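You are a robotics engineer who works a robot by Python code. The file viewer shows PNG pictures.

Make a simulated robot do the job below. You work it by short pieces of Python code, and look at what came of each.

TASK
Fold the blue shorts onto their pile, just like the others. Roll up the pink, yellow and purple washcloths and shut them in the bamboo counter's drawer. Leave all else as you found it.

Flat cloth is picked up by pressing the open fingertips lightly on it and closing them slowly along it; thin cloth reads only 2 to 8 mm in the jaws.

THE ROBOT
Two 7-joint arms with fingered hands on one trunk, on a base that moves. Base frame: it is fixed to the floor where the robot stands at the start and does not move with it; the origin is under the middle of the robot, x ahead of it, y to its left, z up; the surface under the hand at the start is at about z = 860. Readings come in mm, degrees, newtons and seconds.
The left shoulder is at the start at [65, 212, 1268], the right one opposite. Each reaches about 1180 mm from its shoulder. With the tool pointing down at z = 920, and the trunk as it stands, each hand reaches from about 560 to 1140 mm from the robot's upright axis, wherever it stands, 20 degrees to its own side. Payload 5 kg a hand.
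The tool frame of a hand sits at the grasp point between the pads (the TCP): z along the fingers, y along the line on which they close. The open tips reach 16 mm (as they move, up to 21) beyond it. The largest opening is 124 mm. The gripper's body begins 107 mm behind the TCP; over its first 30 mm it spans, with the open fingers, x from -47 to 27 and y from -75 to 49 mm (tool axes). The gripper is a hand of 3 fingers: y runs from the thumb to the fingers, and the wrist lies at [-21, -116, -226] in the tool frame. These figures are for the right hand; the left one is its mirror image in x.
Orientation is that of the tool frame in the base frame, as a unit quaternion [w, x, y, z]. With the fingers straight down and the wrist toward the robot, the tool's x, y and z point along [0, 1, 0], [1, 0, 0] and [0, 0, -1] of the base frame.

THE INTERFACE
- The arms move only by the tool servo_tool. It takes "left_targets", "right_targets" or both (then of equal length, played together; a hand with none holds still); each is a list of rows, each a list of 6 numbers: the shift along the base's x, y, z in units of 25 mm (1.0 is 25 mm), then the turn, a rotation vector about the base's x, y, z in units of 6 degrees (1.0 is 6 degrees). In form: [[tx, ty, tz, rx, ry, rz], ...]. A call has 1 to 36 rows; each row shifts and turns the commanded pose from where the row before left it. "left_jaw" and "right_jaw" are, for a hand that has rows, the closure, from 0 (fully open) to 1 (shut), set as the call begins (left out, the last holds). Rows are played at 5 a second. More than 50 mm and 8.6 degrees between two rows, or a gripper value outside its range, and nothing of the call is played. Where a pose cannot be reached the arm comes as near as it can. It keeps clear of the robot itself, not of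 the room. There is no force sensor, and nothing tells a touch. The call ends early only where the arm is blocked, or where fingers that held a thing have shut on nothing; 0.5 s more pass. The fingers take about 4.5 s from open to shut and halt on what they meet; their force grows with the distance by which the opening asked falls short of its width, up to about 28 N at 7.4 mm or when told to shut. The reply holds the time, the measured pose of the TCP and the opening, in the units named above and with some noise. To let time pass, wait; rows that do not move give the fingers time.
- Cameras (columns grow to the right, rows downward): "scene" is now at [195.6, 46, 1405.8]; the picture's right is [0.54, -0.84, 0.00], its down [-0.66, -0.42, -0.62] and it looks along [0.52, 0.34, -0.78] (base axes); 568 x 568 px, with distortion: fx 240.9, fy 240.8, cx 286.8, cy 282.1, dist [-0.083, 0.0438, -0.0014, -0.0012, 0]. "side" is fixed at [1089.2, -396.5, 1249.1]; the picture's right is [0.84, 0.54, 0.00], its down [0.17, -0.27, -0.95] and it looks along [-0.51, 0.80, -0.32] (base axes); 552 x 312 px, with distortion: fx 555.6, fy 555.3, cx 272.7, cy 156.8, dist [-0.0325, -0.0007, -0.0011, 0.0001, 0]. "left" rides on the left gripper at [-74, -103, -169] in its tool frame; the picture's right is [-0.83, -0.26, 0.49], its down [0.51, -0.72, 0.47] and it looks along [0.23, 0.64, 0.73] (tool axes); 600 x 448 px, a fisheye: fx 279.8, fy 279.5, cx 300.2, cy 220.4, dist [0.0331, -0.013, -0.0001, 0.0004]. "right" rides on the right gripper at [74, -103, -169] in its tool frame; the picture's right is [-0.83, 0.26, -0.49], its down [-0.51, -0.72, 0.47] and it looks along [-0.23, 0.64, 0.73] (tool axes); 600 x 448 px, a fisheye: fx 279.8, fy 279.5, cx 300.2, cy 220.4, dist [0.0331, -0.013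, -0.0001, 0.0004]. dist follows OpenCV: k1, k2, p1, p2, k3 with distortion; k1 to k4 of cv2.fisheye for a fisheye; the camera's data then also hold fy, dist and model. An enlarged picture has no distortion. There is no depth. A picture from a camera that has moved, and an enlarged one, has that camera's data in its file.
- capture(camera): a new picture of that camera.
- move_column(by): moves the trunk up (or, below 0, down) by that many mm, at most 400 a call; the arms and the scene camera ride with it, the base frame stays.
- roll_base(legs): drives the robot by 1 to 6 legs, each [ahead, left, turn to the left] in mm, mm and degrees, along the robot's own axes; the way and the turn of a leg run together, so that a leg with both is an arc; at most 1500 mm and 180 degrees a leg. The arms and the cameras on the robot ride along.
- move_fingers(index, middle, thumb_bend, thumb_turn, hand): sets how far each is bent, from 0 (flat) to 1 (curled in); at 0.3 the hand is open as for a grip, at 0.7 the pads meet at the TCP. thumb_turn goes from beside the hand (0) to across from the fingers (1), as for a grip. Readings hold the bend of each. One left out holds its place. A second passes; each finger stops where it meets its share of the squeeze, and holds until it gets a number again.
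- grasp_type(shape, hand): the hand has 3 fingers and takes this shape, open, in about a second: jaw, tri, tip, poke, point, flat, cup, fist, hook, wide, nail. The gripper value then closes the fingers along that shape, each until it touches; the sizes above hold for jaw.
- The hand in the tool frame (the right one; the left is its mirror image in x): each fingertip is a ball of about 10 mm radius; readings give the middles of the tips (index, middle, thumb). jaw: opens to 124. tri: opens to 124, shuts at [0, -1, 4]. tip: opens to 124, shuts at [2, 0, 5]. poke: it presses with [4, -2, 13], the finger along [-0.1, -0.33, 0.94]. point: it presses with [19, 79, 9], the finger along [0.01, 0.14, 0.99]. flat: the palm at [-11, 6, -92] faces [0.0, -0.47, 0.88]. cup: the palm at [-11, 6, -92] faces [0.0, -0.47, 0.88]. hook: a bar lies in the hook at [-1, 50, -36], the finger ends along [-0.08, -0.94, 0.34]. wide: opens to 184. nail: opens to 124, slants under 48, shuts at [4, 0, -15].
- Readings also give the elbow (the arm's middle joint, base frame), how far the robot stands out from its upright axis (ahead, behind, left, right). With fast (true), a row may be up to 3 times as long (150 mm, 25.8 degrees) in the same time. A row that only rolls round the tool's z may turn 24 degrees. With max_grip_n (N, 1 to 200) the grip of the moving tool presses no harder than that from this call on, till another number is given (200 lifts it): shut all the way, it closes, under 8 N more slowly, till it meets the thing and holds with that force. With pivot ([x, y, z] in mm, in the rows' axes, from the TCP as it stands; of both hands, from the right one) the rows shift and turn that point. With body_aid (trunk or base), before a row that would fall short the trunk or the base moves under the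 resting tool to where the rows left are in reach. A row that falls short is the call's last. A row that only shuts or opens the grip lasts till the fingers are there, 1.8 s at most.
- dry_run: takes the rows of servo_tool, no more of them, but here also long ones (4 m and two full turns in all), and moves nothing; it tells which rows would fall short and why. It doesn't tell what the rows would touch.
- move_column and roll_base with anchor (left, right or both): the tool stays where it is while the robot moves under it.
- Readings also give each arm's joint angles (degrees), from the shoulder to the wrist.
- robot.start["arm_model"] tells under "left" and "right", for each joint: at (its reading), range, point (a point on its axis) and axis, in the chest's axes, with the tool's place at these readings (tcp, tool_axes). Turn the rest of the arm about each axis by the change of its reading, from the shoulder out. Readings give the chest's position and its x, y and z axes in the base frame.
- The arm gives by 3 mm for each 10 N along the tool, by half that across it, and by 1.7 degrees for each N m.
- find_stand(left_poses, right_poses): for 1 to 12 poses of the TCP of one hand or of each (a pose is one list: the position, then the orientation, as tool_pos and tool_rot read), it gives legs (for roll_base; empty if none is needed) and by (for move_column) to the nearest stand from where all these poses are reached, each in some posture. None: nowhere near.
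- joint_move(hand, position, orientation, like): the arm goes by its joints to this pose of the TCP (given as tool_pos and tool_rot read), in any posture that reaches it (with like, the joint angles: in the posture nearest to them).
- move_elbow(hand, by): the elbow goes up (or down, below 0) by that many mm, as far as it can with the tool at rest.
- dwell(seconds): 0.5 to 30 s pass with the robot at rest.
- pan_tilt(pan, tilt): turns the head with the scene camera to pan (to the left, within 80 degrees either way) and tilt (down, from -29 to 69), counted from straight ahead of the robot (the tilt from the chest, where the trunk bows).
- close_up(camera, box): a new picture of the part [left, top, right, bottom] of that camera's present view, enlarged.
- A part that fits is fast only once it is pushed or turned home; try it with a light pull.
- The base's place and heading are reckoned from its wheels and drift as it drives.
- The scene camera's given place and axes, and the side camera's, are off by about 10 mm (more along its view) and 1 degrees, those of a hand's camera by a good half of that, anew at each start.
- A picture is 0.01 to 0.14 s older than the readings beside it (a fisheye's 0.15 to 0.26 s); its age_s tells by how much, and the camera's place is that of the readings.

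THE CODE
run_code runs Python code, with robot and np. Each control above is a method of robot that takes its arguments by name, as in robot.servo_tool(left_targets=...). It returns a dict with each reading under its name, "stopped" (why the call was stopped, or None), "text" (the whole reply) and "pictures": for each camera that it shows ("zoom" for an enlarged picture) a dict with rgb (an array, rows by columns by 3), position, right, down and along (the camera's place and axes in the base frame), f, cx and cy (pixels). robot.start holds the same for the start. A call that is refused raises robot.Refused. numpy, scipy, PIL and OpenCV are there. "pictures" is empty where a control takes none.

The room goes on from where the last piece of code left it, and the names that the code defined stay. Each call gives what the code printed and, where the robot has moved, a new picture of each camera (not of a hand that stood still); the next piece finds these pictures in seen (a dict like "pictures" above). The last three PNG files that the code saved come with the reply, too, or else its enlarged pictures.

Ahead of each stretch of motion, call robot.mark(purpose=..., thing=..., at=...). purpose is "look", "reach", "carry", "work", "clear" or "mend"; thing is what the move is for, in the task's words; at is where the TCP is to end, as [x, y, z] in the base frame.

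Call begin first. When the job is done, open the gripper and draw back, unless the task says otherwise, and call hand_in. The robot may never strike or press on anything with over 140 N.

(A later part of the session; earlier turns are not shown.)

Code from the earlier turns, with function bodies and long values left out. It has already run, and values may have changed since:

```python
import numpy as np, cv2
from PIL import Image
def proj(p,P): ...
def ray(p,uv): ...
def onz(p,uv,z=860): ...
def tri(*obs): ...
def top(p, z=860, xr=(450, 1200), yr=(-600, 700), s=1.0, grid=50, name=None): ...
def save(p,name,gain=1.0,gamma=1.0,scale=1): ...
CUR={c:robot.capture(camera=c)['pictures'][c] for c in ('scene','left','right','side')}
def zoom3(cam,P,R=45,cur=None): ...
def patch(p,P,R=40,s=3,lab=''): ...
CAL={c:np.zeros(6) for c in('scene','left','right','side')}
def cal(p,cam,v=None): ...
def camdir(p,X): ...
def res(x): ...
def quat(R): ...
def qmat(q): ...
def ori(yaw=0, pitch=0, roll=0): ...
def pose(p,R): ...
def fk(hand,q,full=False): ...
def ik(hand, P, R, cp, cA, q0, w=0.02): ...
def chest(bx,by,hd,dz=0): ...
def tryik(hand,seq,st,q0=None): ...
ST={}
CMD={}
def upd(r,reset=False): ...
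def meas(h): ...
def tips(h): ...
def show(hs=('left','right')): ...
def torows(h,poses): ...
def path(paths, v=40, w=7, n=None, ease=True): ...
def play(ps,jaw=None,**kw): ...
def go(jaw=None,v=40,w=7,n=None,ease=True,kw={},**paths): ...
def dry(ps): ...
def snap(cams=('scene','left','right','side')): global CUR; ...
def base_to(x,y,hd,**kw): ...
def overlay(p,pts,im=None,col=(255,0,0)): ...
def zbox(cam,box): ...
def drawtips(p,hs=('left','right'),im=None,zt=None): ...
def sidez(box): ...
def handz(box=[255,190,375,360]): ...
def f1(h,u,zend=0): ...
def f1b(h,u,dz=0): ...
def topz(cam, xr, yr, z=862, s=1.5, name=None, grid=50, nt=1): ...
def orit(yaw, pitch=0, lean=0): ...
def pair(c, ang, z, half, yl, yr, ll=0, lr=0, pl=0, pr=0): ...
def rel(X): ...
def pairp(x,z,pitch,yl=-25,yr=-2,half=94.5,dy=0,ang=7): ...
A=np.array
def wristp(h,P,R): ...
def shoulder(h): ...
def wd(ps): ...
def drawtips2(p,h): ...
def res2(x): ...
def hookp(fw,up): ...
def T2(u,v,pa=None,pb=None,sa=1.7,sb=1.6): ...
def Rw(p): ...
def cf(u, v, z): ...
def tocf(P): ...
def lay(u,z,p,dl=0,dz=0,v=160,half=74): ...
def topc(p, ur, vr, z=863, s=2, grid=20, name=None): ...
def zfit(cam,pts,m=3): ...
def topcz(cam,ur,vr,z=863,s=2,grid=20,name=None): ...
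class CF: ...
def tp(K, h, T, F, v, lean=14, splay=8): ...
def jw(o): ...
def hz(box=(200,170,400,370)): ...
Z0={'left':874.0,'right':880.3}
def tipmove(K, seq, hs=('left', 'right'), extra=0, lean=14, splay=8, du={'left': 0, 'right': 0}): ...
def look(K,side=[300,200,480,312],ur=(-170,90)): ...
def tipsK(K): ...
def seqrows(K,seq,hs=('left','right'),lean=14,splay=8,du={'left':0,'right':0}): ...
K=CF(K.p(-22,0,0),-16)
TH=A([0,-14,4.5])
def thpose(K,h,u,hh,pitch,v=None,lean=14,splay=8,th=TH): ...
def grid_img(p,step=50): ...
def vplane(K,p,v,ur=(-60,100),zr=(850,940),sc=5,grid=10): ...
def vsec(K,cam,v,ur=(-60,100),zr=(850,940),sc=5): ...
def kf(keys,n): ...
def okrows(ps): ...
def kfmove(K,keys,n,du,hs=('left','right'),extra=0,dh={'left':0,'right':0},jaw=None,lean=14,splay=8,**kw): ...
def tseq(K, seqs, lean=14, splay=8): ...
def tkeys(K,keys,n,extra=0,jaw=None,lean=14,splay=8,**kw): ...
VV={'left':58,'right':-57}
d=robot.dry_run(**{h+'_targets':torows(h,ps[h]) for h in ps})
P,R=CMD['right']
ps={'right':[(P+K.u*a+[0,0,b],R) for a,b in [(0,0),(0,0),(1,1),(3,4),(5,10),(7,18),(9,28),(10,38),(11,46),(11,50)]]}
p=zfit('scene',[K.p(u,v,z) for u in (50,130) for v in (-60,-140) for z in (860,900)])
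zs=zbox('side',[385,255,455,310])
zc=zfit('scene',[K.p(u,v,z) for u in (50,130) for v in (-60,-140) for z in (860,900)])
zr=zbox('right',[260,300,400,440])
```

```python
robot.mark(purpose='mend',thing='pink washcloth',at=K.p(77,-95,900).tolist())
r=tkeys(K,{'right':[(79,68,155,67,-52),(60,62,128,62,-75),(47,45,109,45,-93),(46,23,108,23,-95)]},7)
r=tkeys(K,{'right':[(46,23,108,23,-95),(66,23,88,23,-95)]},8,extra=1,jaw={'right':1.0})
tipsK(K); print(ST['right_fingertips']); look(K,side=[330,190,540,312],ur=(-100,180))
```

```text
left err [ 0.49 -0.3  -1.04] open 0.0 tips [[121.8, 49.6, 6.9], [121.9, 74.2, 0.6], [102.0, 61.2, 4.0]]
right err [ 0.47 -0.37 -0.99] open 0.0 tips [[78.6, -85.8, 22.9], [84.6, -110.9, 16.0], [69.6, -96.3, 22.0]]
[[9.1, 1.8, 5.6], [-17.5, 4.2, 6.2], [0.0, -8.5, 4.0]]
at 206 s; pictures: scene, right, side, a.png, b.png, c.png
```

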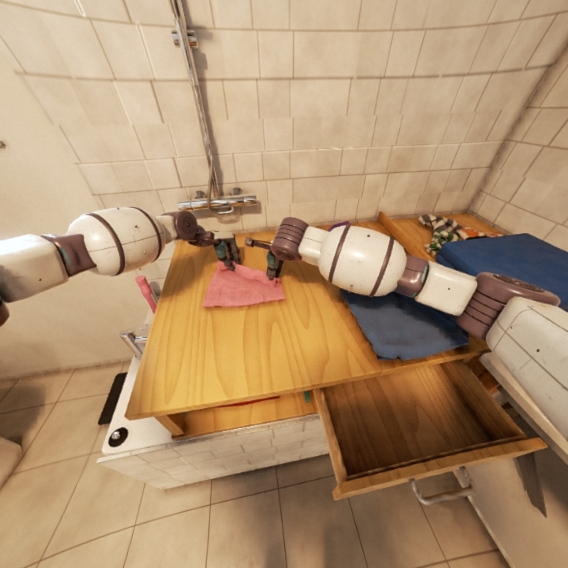

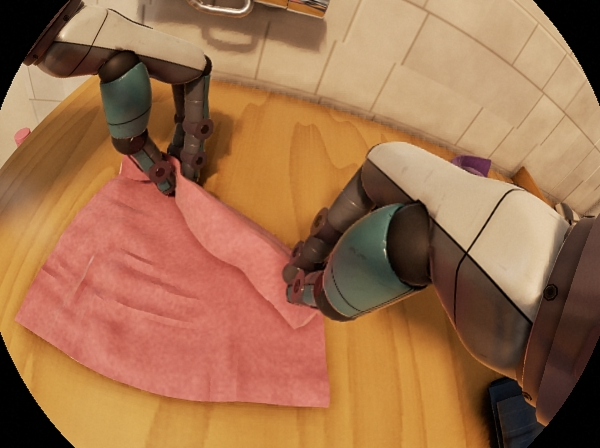

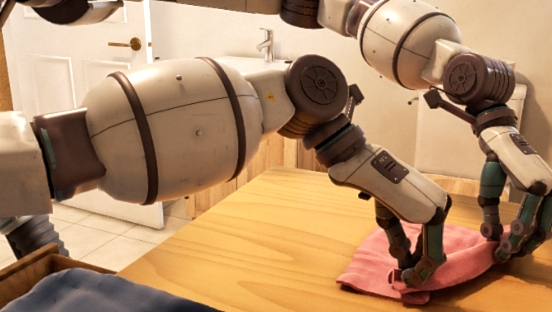

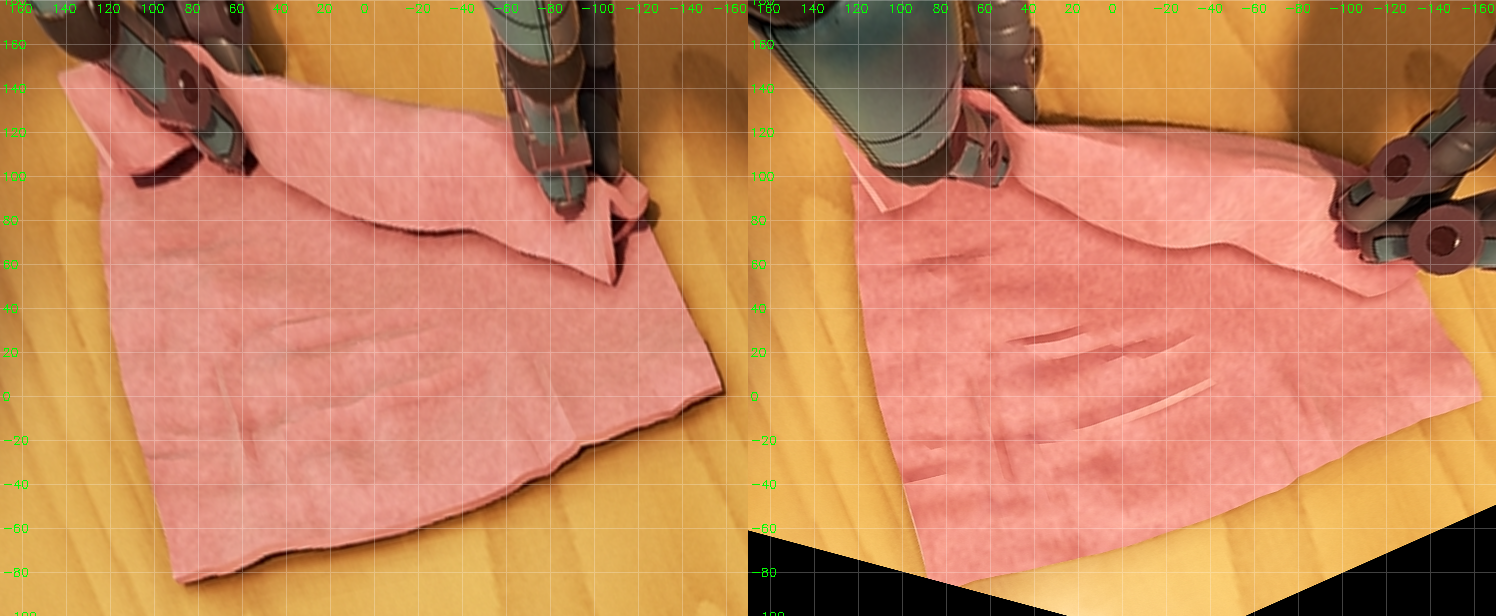

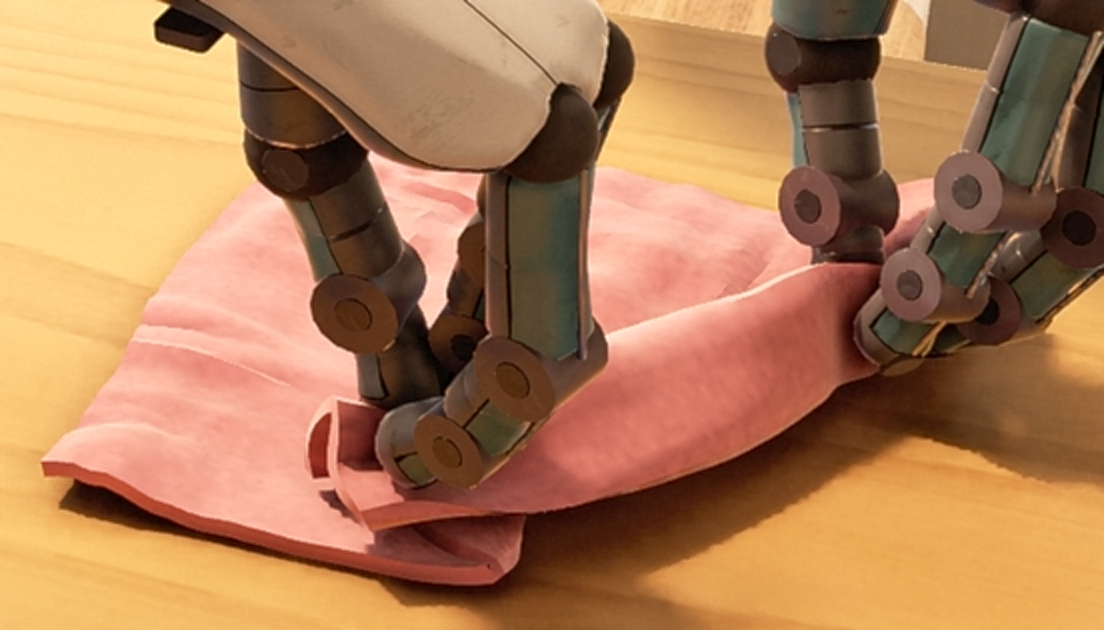

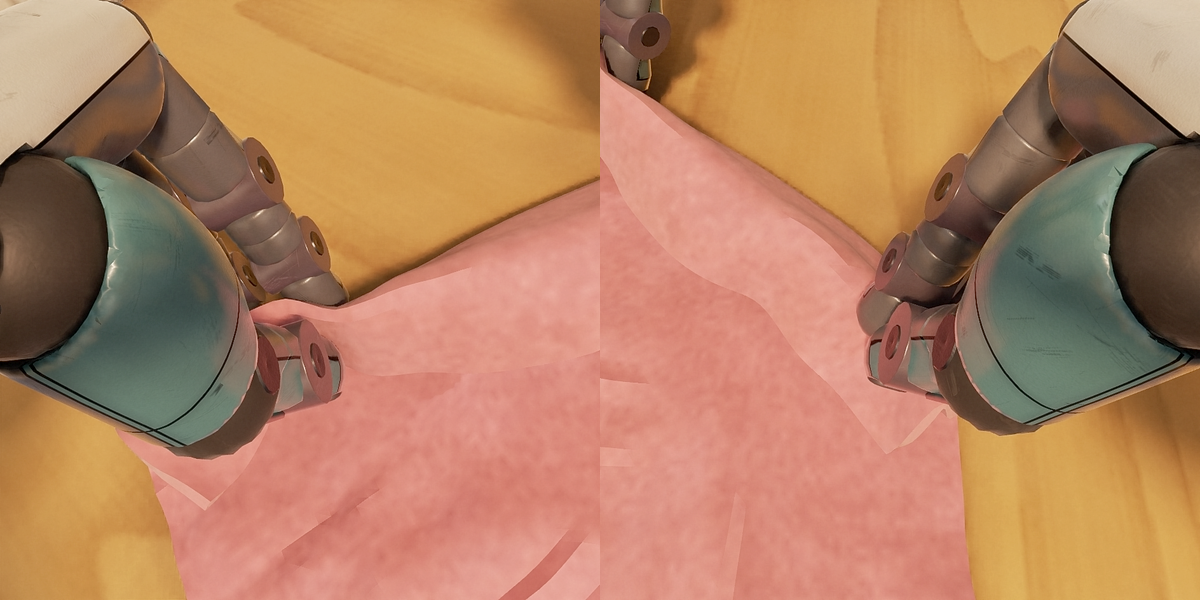

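```python
robot.mark(purpose='mend',thing='pink washcloth',at=K.p(75,-95,892).tolist())
r=tkeys(K,{'right':[(66,23,88,23,-95),(62,29,92,29,-95),(52,28,102,28,-95),(43,22,108,22,-94),(41,13,110,15,-93)]},10)
tipsK(K); look(K,side=[370,235,480,312],ur=(-100,180))
```

```text
left err [ 0.49 -0.2  -1.14] open 0.0 tips [[121.7, 49.7, 6.8], [121.9, 74.3, 0.5], [101.9, 61.3, 3.9]]
right err [ 0.47  0.47 -1.7 ] open 47.9 tips [[108.0, -79.6, 14.6], [111.4, -102.9, 10.2], [42.0, -96.9, 10.5]]
at 209 s; pictures: scene, right, side, a.png, b.png, c.png
```

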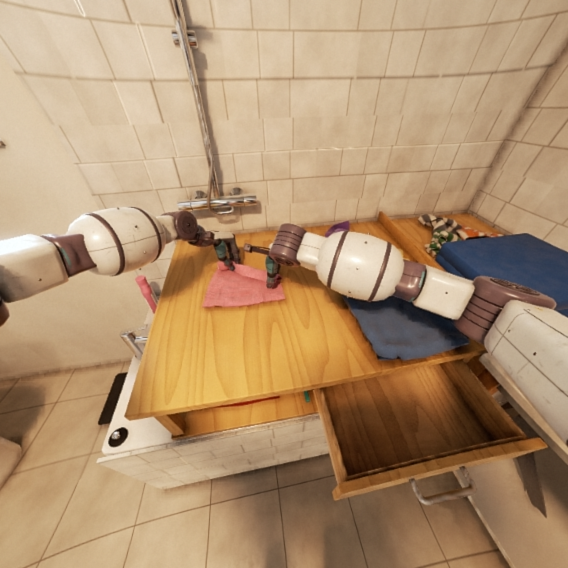

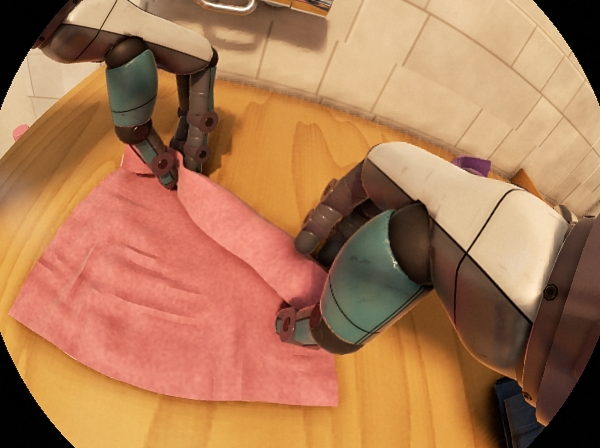

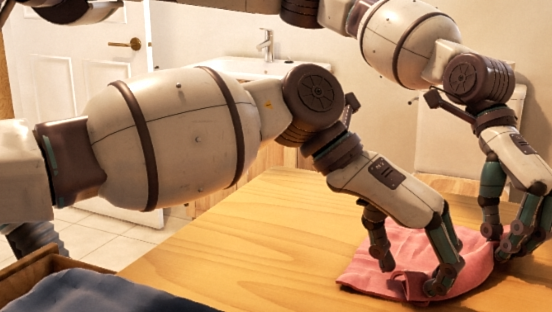

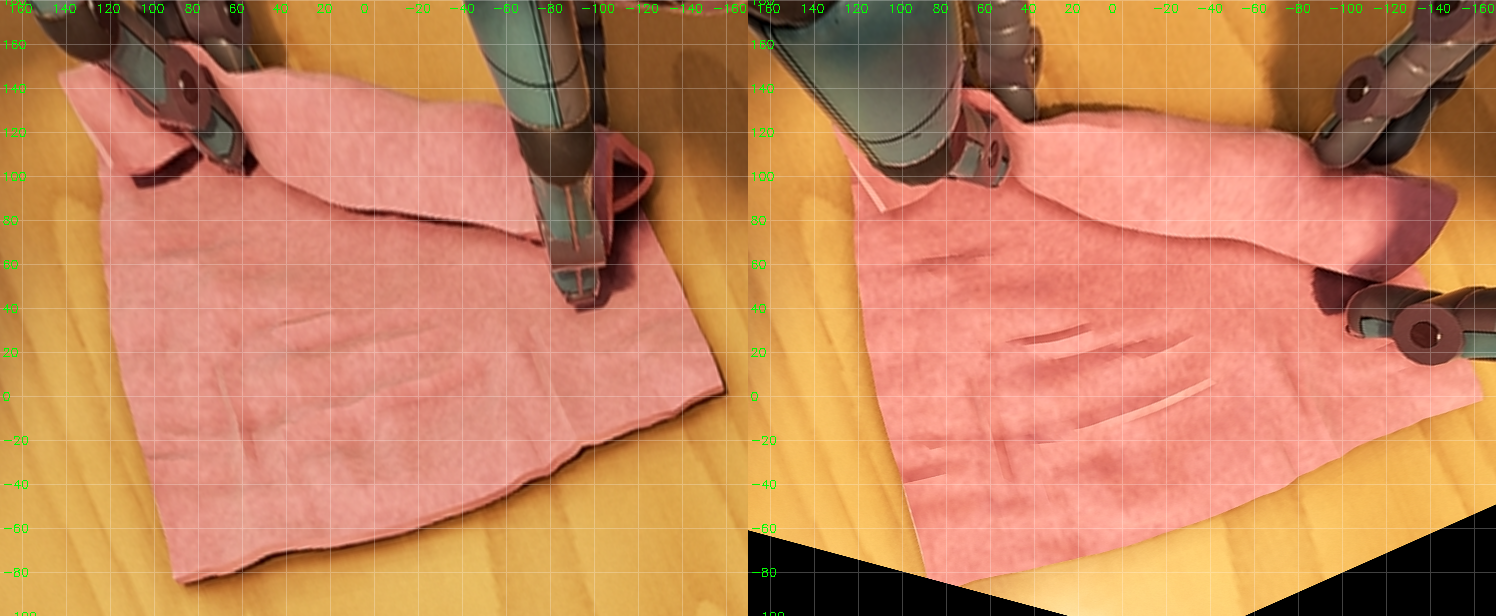

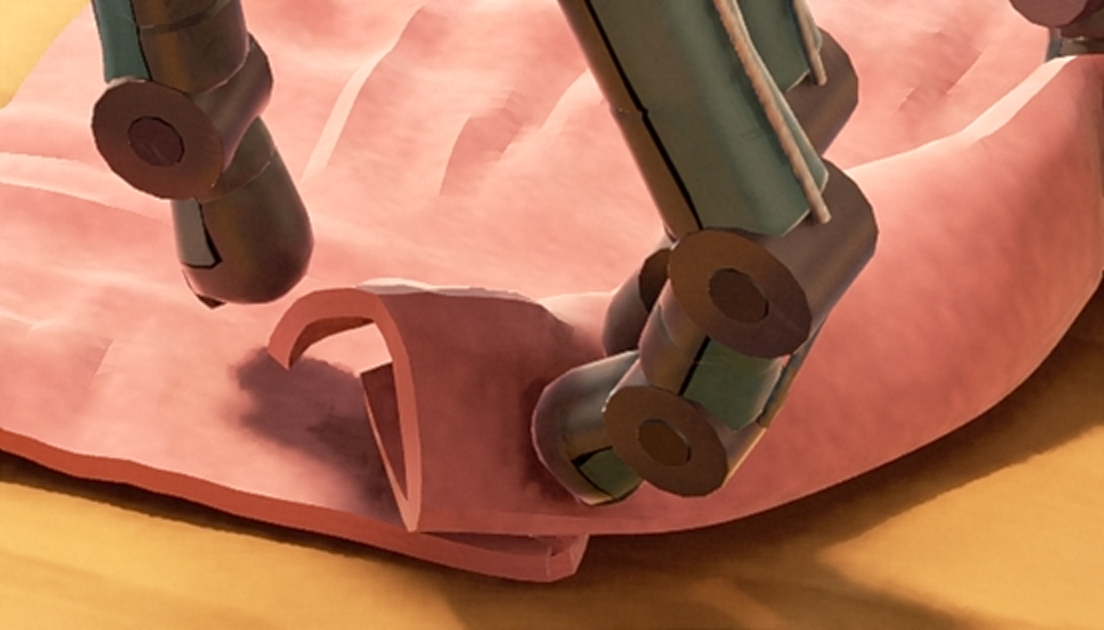

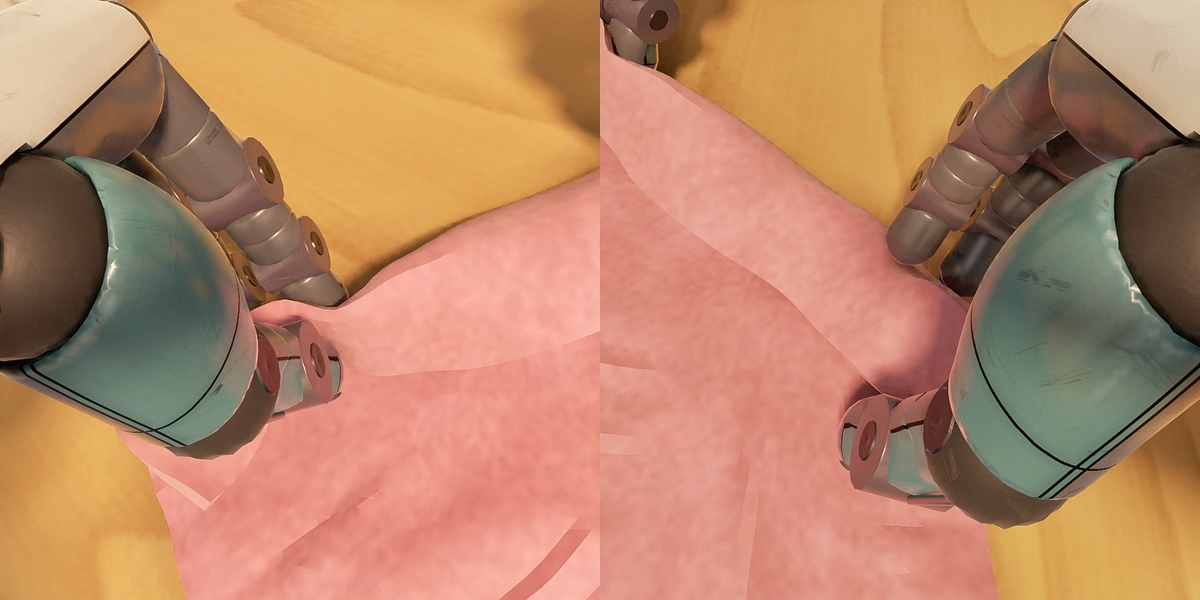

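```python
r=tkeys(K,{'right':[(41,13,110,15,-93),(55,13,100,15,-93),(68,13.5,90,14.5,-93)]},9,extra=1,jaw={'right':1.0})
tipsK(K); print(ST['right_fingertips']); look(K,side=[370,235,480,312],ur=(-100,180))
```

```text
left err [ 0.39 -0.3  -1.14] open 0.0 tips [[121.7, 49.5, 6.8], [121.9, 74.2, 0.5], [101.9, 61.1, 3.9]]
right err [ 0.17  0.01 -1.11] open 0.0 tips [[86.9, -83.3, 14.4], [89.7, -106.3, 8.9], [64.0, -95.1, 11.1]]
[[8.4, 8.6, 5.4], [-15.4, 7.8, 5.2], [-0.2, -15.9, 4.8]]
at 211 s; pictures: scene, right, side, a.png, b.png, c.png
```

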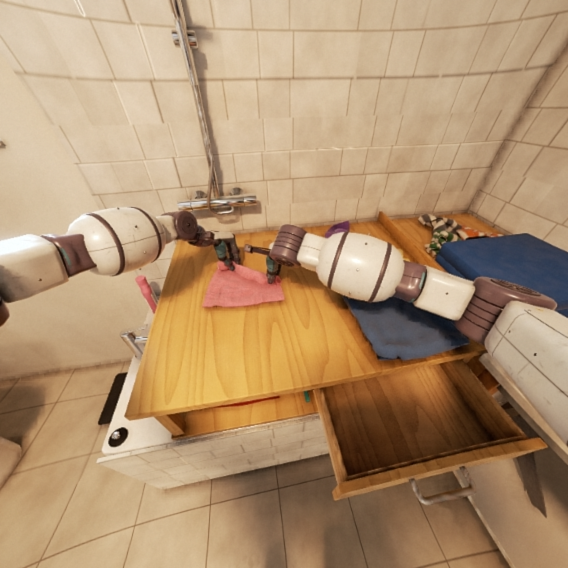

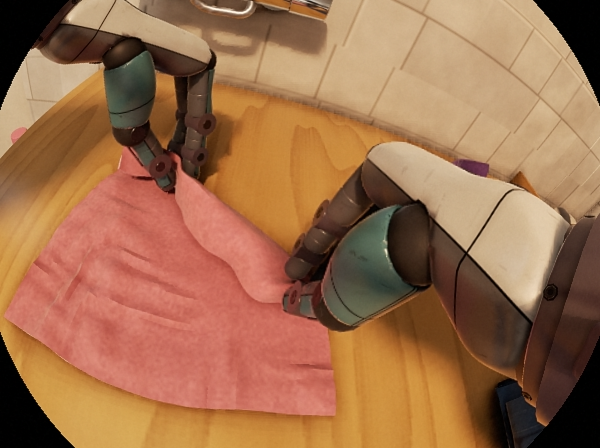

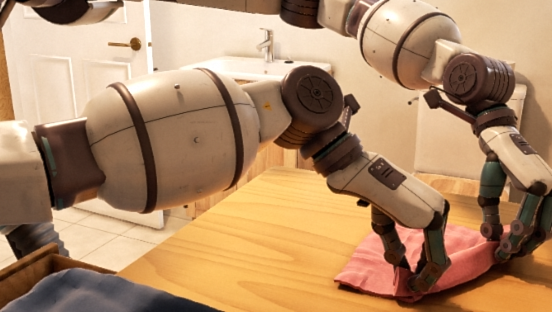

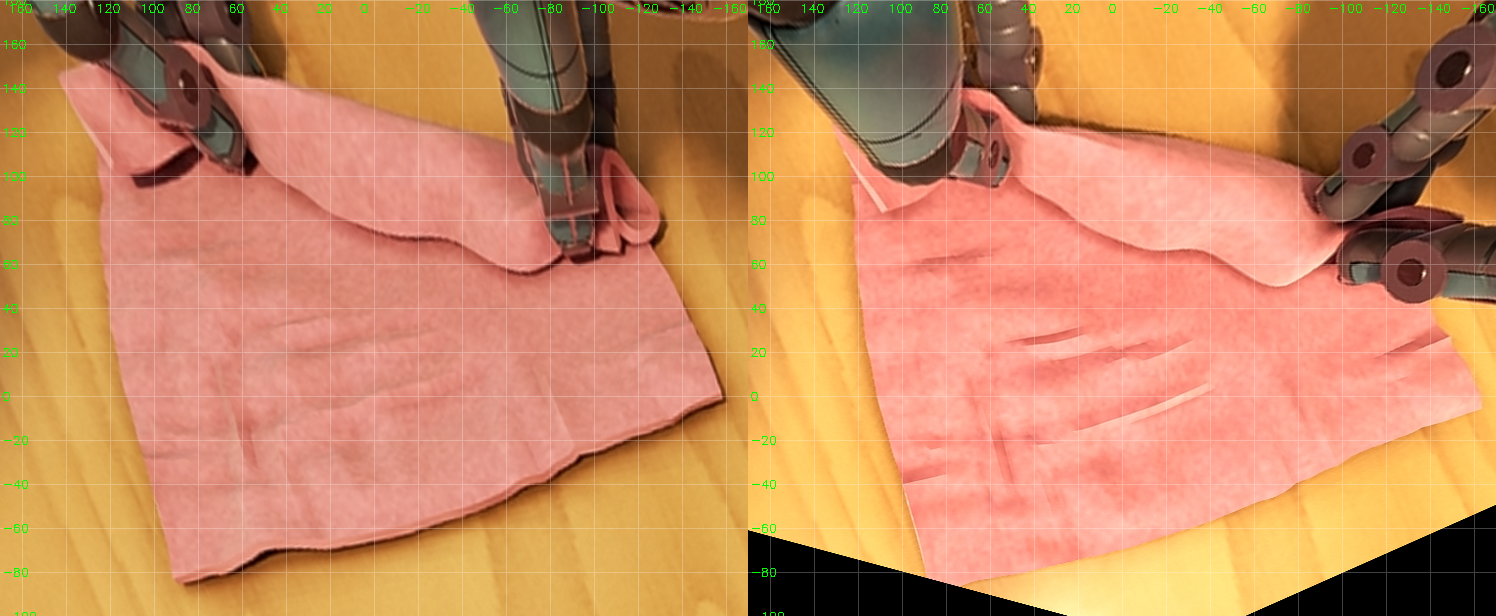

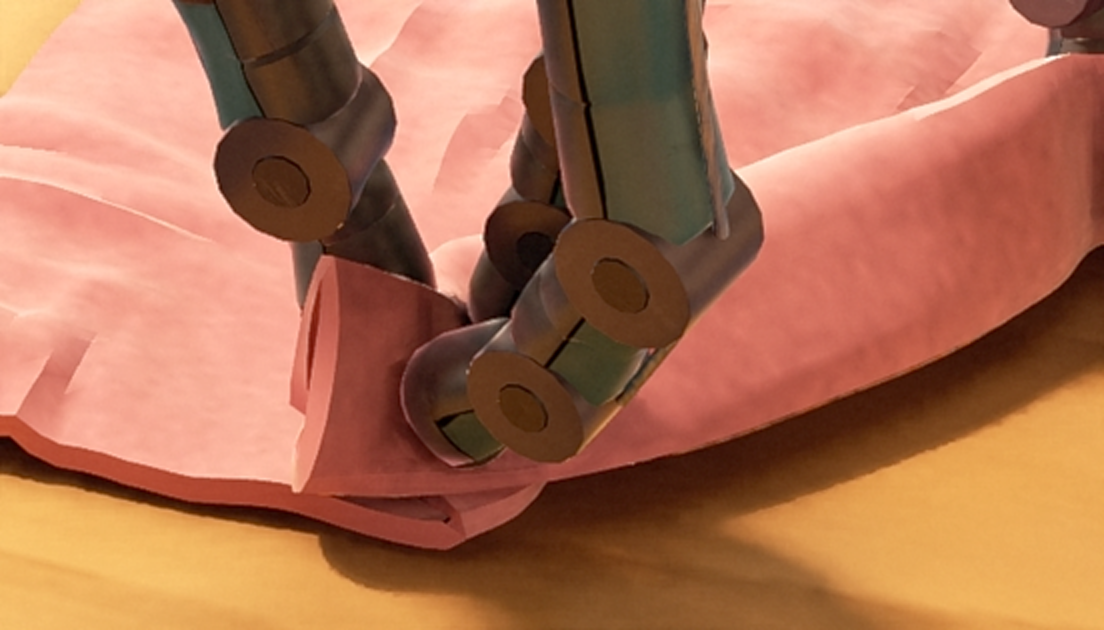

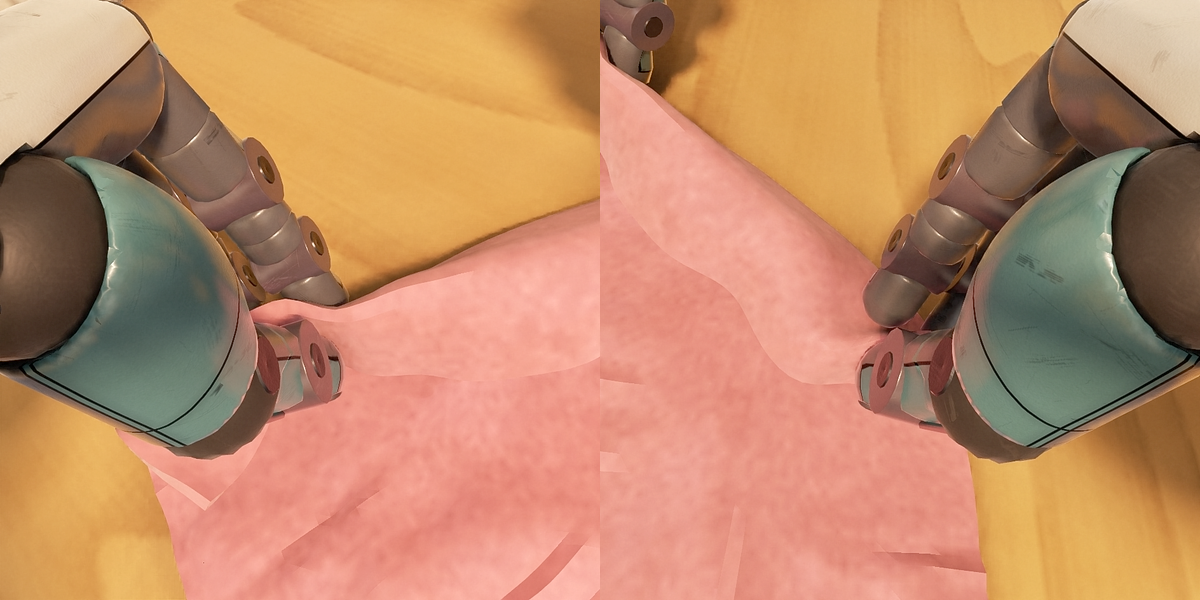

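```python
K1=K
K=CF(K1.p(0,-18,0),-6)
def thnow(K,h): 
    x=K.inv(CMD[h][0]+CMD[h][1]@TH); return x[0],x[1],x[2]-Z0[h]
print({h:thnow(K,h) for h in VV})
ps=path({'left':[thpose(K,'left',105,35,6,v=62),thpose(K,'left',80,95,18,v=66),thpose(K,'left',62,140,28,v=68)],
         'right':[thpose(K,'right',68,50,6,v=-90),thpose(K,'right',66,105,18,v=-91),thpose(K,'right',62,146,28,v=-91)]},v=22,w=6)
print([round(np.linalg.norm(a[0]+a[1]@TH-b[0]-b[1]@TH)) for a,b in zip(ps['left'],ps['right'])])
d=robot.dry_run(**{h+'_targets':torows(h,ps[h]) for h in ps}); assert 'every row' in d['text'], d['text']
robot.mark(purpose='mend',thing='pink washcloth',at=ps['right'][-1][0].tolist())
play(ps); print(ST['right_fingertips'],ST['left_fingertips']); C=snap(); save(zbox('side',[300,110,540,312]),'b.png',scale=2,gamma=0.8)
```

```text
{'left': (np.float64(112.4), np.float64(61.4), np.float64(5.0)), 'right': (np.float64(51.4), np.float64(-87.0), np.float64(12.600000000000023))}
[160, 158, 158, 158, 158, 159, 159, 159, 159]
[[5.2, 7.2, 5.4], [-17.1, 5.6, 6.2], [-0.3, -12.9, 3.7]] [[-9.8, 8.6, 6.7], [15.6, 5.5, 4.8], [-0.1, -11.9, 3.7]]
at 215 s; pictures: scene, right, left, side, b.png
```

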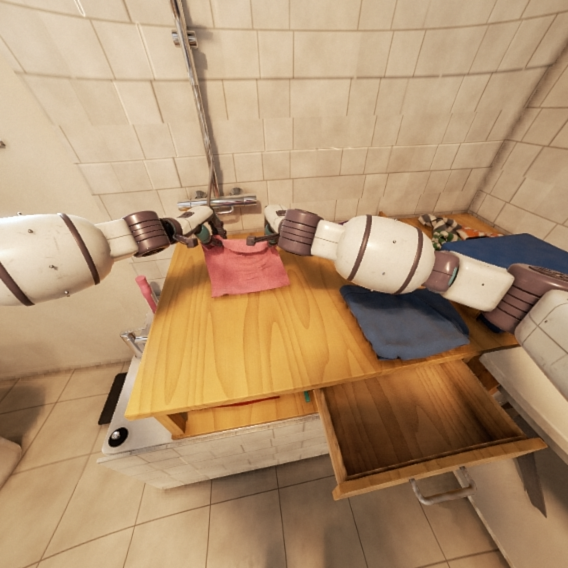

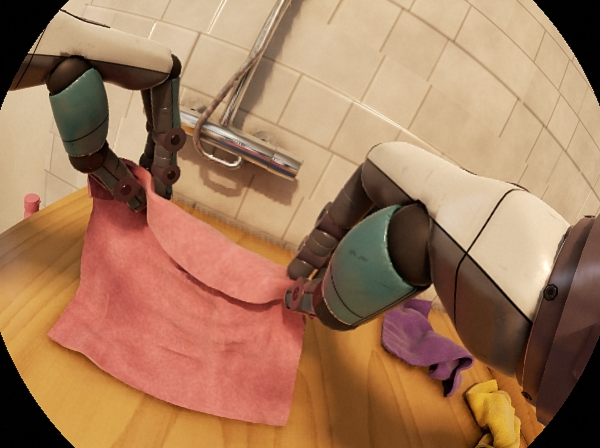

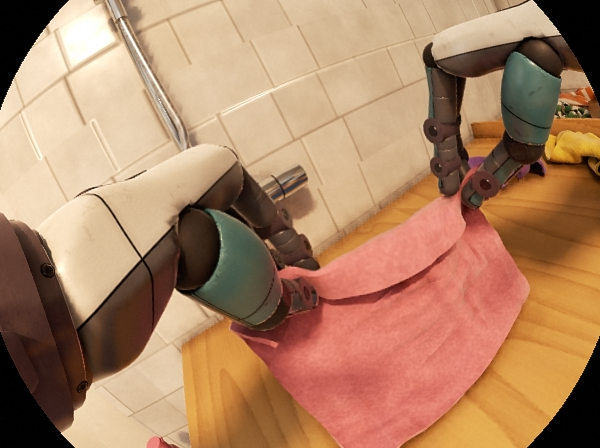

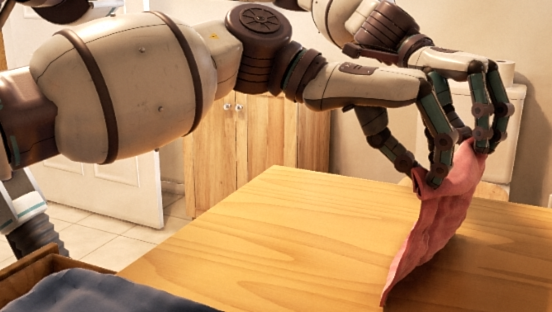

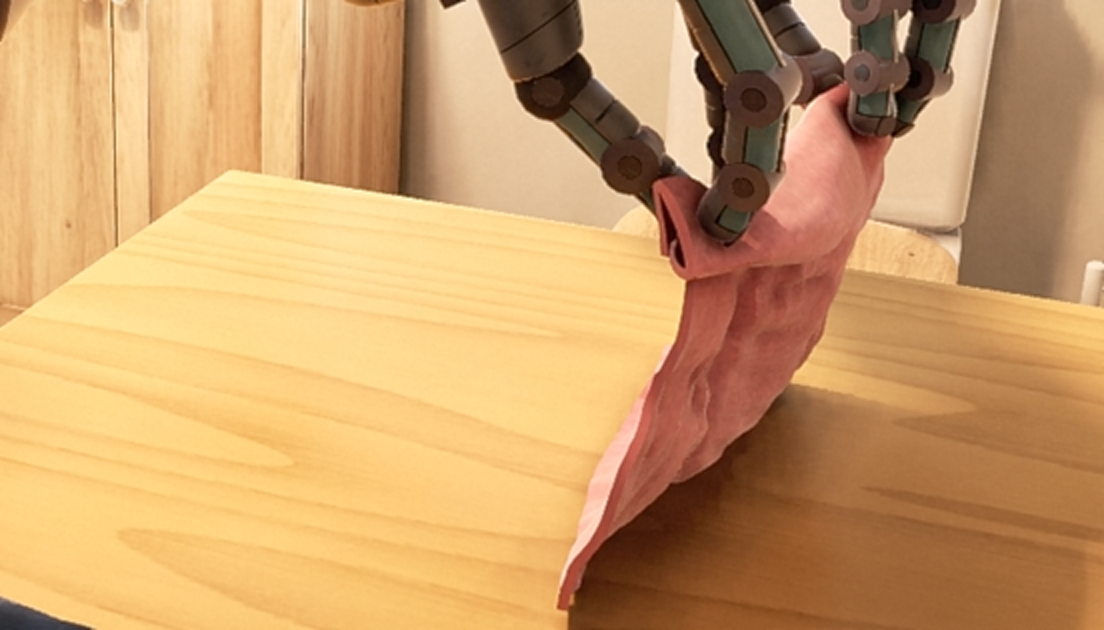

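```python
save(zbox('side',[395,160,465,215]),'a.png',gamma=0.6,scale=2)
def uplane(K,p,u,vr=(-170,170),zr=(850,1050),sc=2.5,grid=20):
    V,Z=np.meshgrid(np.arange(vr[1],vr[0],-1/sc),np.arange(zr[1],zr[0],-1/sc))
    P=K.O+V[...,None]*K.v+u*K.u+Z[...,None]*A([0,0,1.])
    uv=proj(p,P.reshape(-1,3)).reshape(*V.shape,2).astype(np.float32)
    im=cv2.remap(p['rgb'],uv[...,0],uv[...,1],cv2.INTER_CUBIC); o=im.copy()
    for v in range(int(np.ceil(vr[0]/grid)*grid),int(vr[1]),grid): x=int((vr[1]-v)*sc); cv2.line(o,(x,0),(x,o.shape[0]),(255,255,255),1)
    for z in range(int(np.ceil(zr[0]/grid)*grid),int(zr[1]),grid): y=int((zr[1]-z)*sc); cv2.line(o,(0,y),(o.shape[1],y),(255,255,255),1)
    im=cv2.addWeighted(im,0.8,o,0.2,0)
    for v in range(int(np.ceil(vr[0]/40)*40),int(vr[1]),40): cv2.putText(im,str(v),(int((vr[1]-v)*sc)+2,12),0,0.4,(0,255,0),1)
    for z in range(int(np.ceil(zr[0]/20)*20),int(zr[1]),20): cv2.putText(im,str(z),(2,int((zr[1]-z)*sc)-2),0,0.4,(0,255,0),1)
    return im
def usec(K,cam,u,vr=(-170,170),zr=(850,1050),sc=2.5):
    p=zfit(cam,[K.p(u,v,z) for v in np.linspace(*vr,4) for z in np.linspace(*zr,4)]); return uplane(K,p,u,vr,zr,sc)
Image.fromarray(np.hstack([usec(K,'right',65),usec(K,'scene',65)])).save('b.png')
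cr=CAL and cal(CUR['right'],'right'); cs=cal(CUR['scene'],'scene'); cd=cal(CUR['side'],'side')
print('near right corner',K.inv(tri((cr,(287,426)),(cd,(382,305)),(cs,(289,284)))[0]), 'near left',K.inv(tri((cr,(48,335)),(cs,(213,296)))[0]))
Image.fromarray(K.top('scene',ur=(-100,120),sc=2.5)).save('c.png')
```

```text
near right corner [  48.9 -151.2  872.2] near left [-17.   99.6 866.8]
at 215 s; pictures: a.png, b.png, c.png
```

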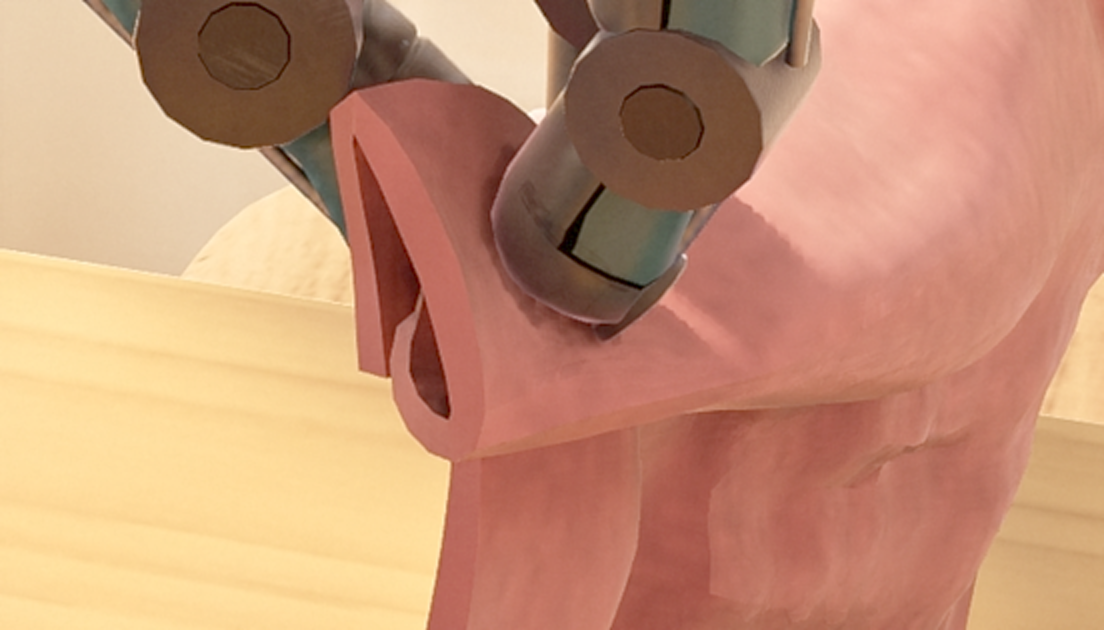

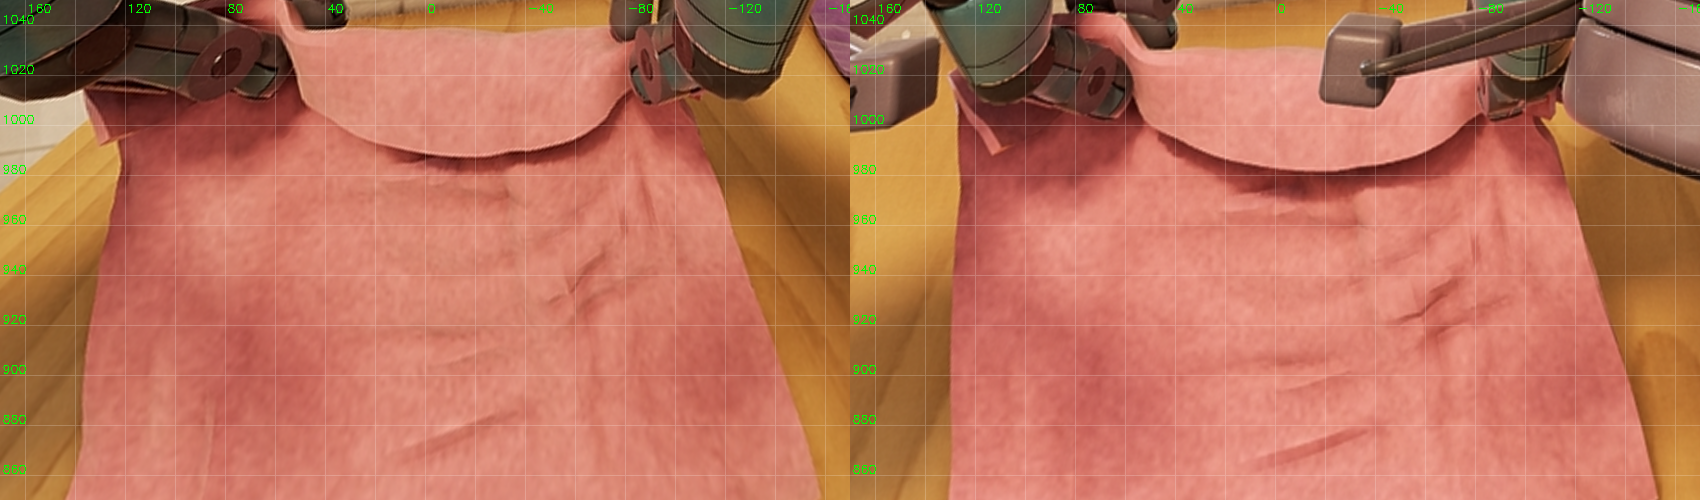

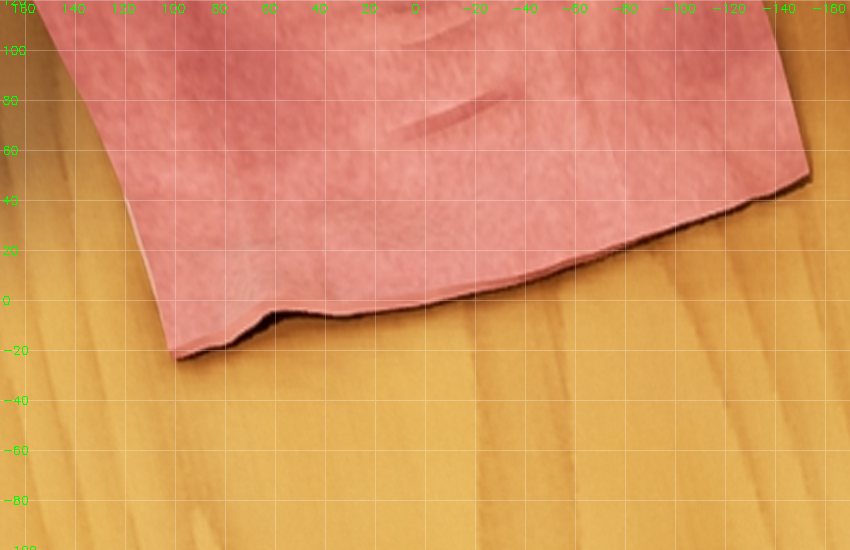

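```python
L_=[(88,105,36,67),(116,62,48,66),(124,38,51,65),(112,25,52,65),(96,10,52,65),(89,1.5,52,65)]
R_=[(92,106,36,-92),(124,62,48,-92),(134,38,51,-92),(126,25,52,-92),(113,10,52,-92),(108,2,52,-92)]
ps=path({'left':[thpose(K,'left',a,b,c,v=v) for a,b,c,v in L_],'right':[thpose(K,'right',a,b,c,v=v) for a,b,c,v in R_]},v=13,w=6)
print(len(ps['left']),[round(np.linalg.norm(a[0]+a[1]@TH-b[0]-b[1]@TH)) for a,b in zip(ps['left'],ps['right'])])
d=robot.dry_run(**{h+'_targets':torows(h,ps[h]) for h in ps}); assert 'every row' in d['text'], d['text']
robot.mark(purpose='work',thing='pink washcloth',at=ps['right'][-1][0].tolist())
n1=len(ps['left'])-6
play({h:p[:n1] for h,p in ps.items()}); REST={h:p[n1:] for h,p in ps.items()}
tipsK(K); print(ST['right_elbow'],ST['left_elbow']); look(K,side=[340,190,540,312],ur=(-60,200))
```

```text
16 [159, 159, 159, 159, 159, 159, 159, 159, 158, 158, 157, 158, 158, 158, 158, 158]
left err [ 0.45 -0.8  -1.49] open 0.0 tips [[134.5, 51.7, 65.2], [138.1, 77.0, 62.7], [122.3, 64.5, 50.6]]
right err [-0.16  0.42 -1.86] open 0.0 tips [[142.9, -80.9, 64.6], [148.2, -104.9, 61.3], [130.6, -91.1, 49.4]]
[506.8, -238.1, 1030.0] [376.0, 687.0, 999.0]
at 217 s; pictures: scene, right, left, side, a.png, b.png, c.png
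```

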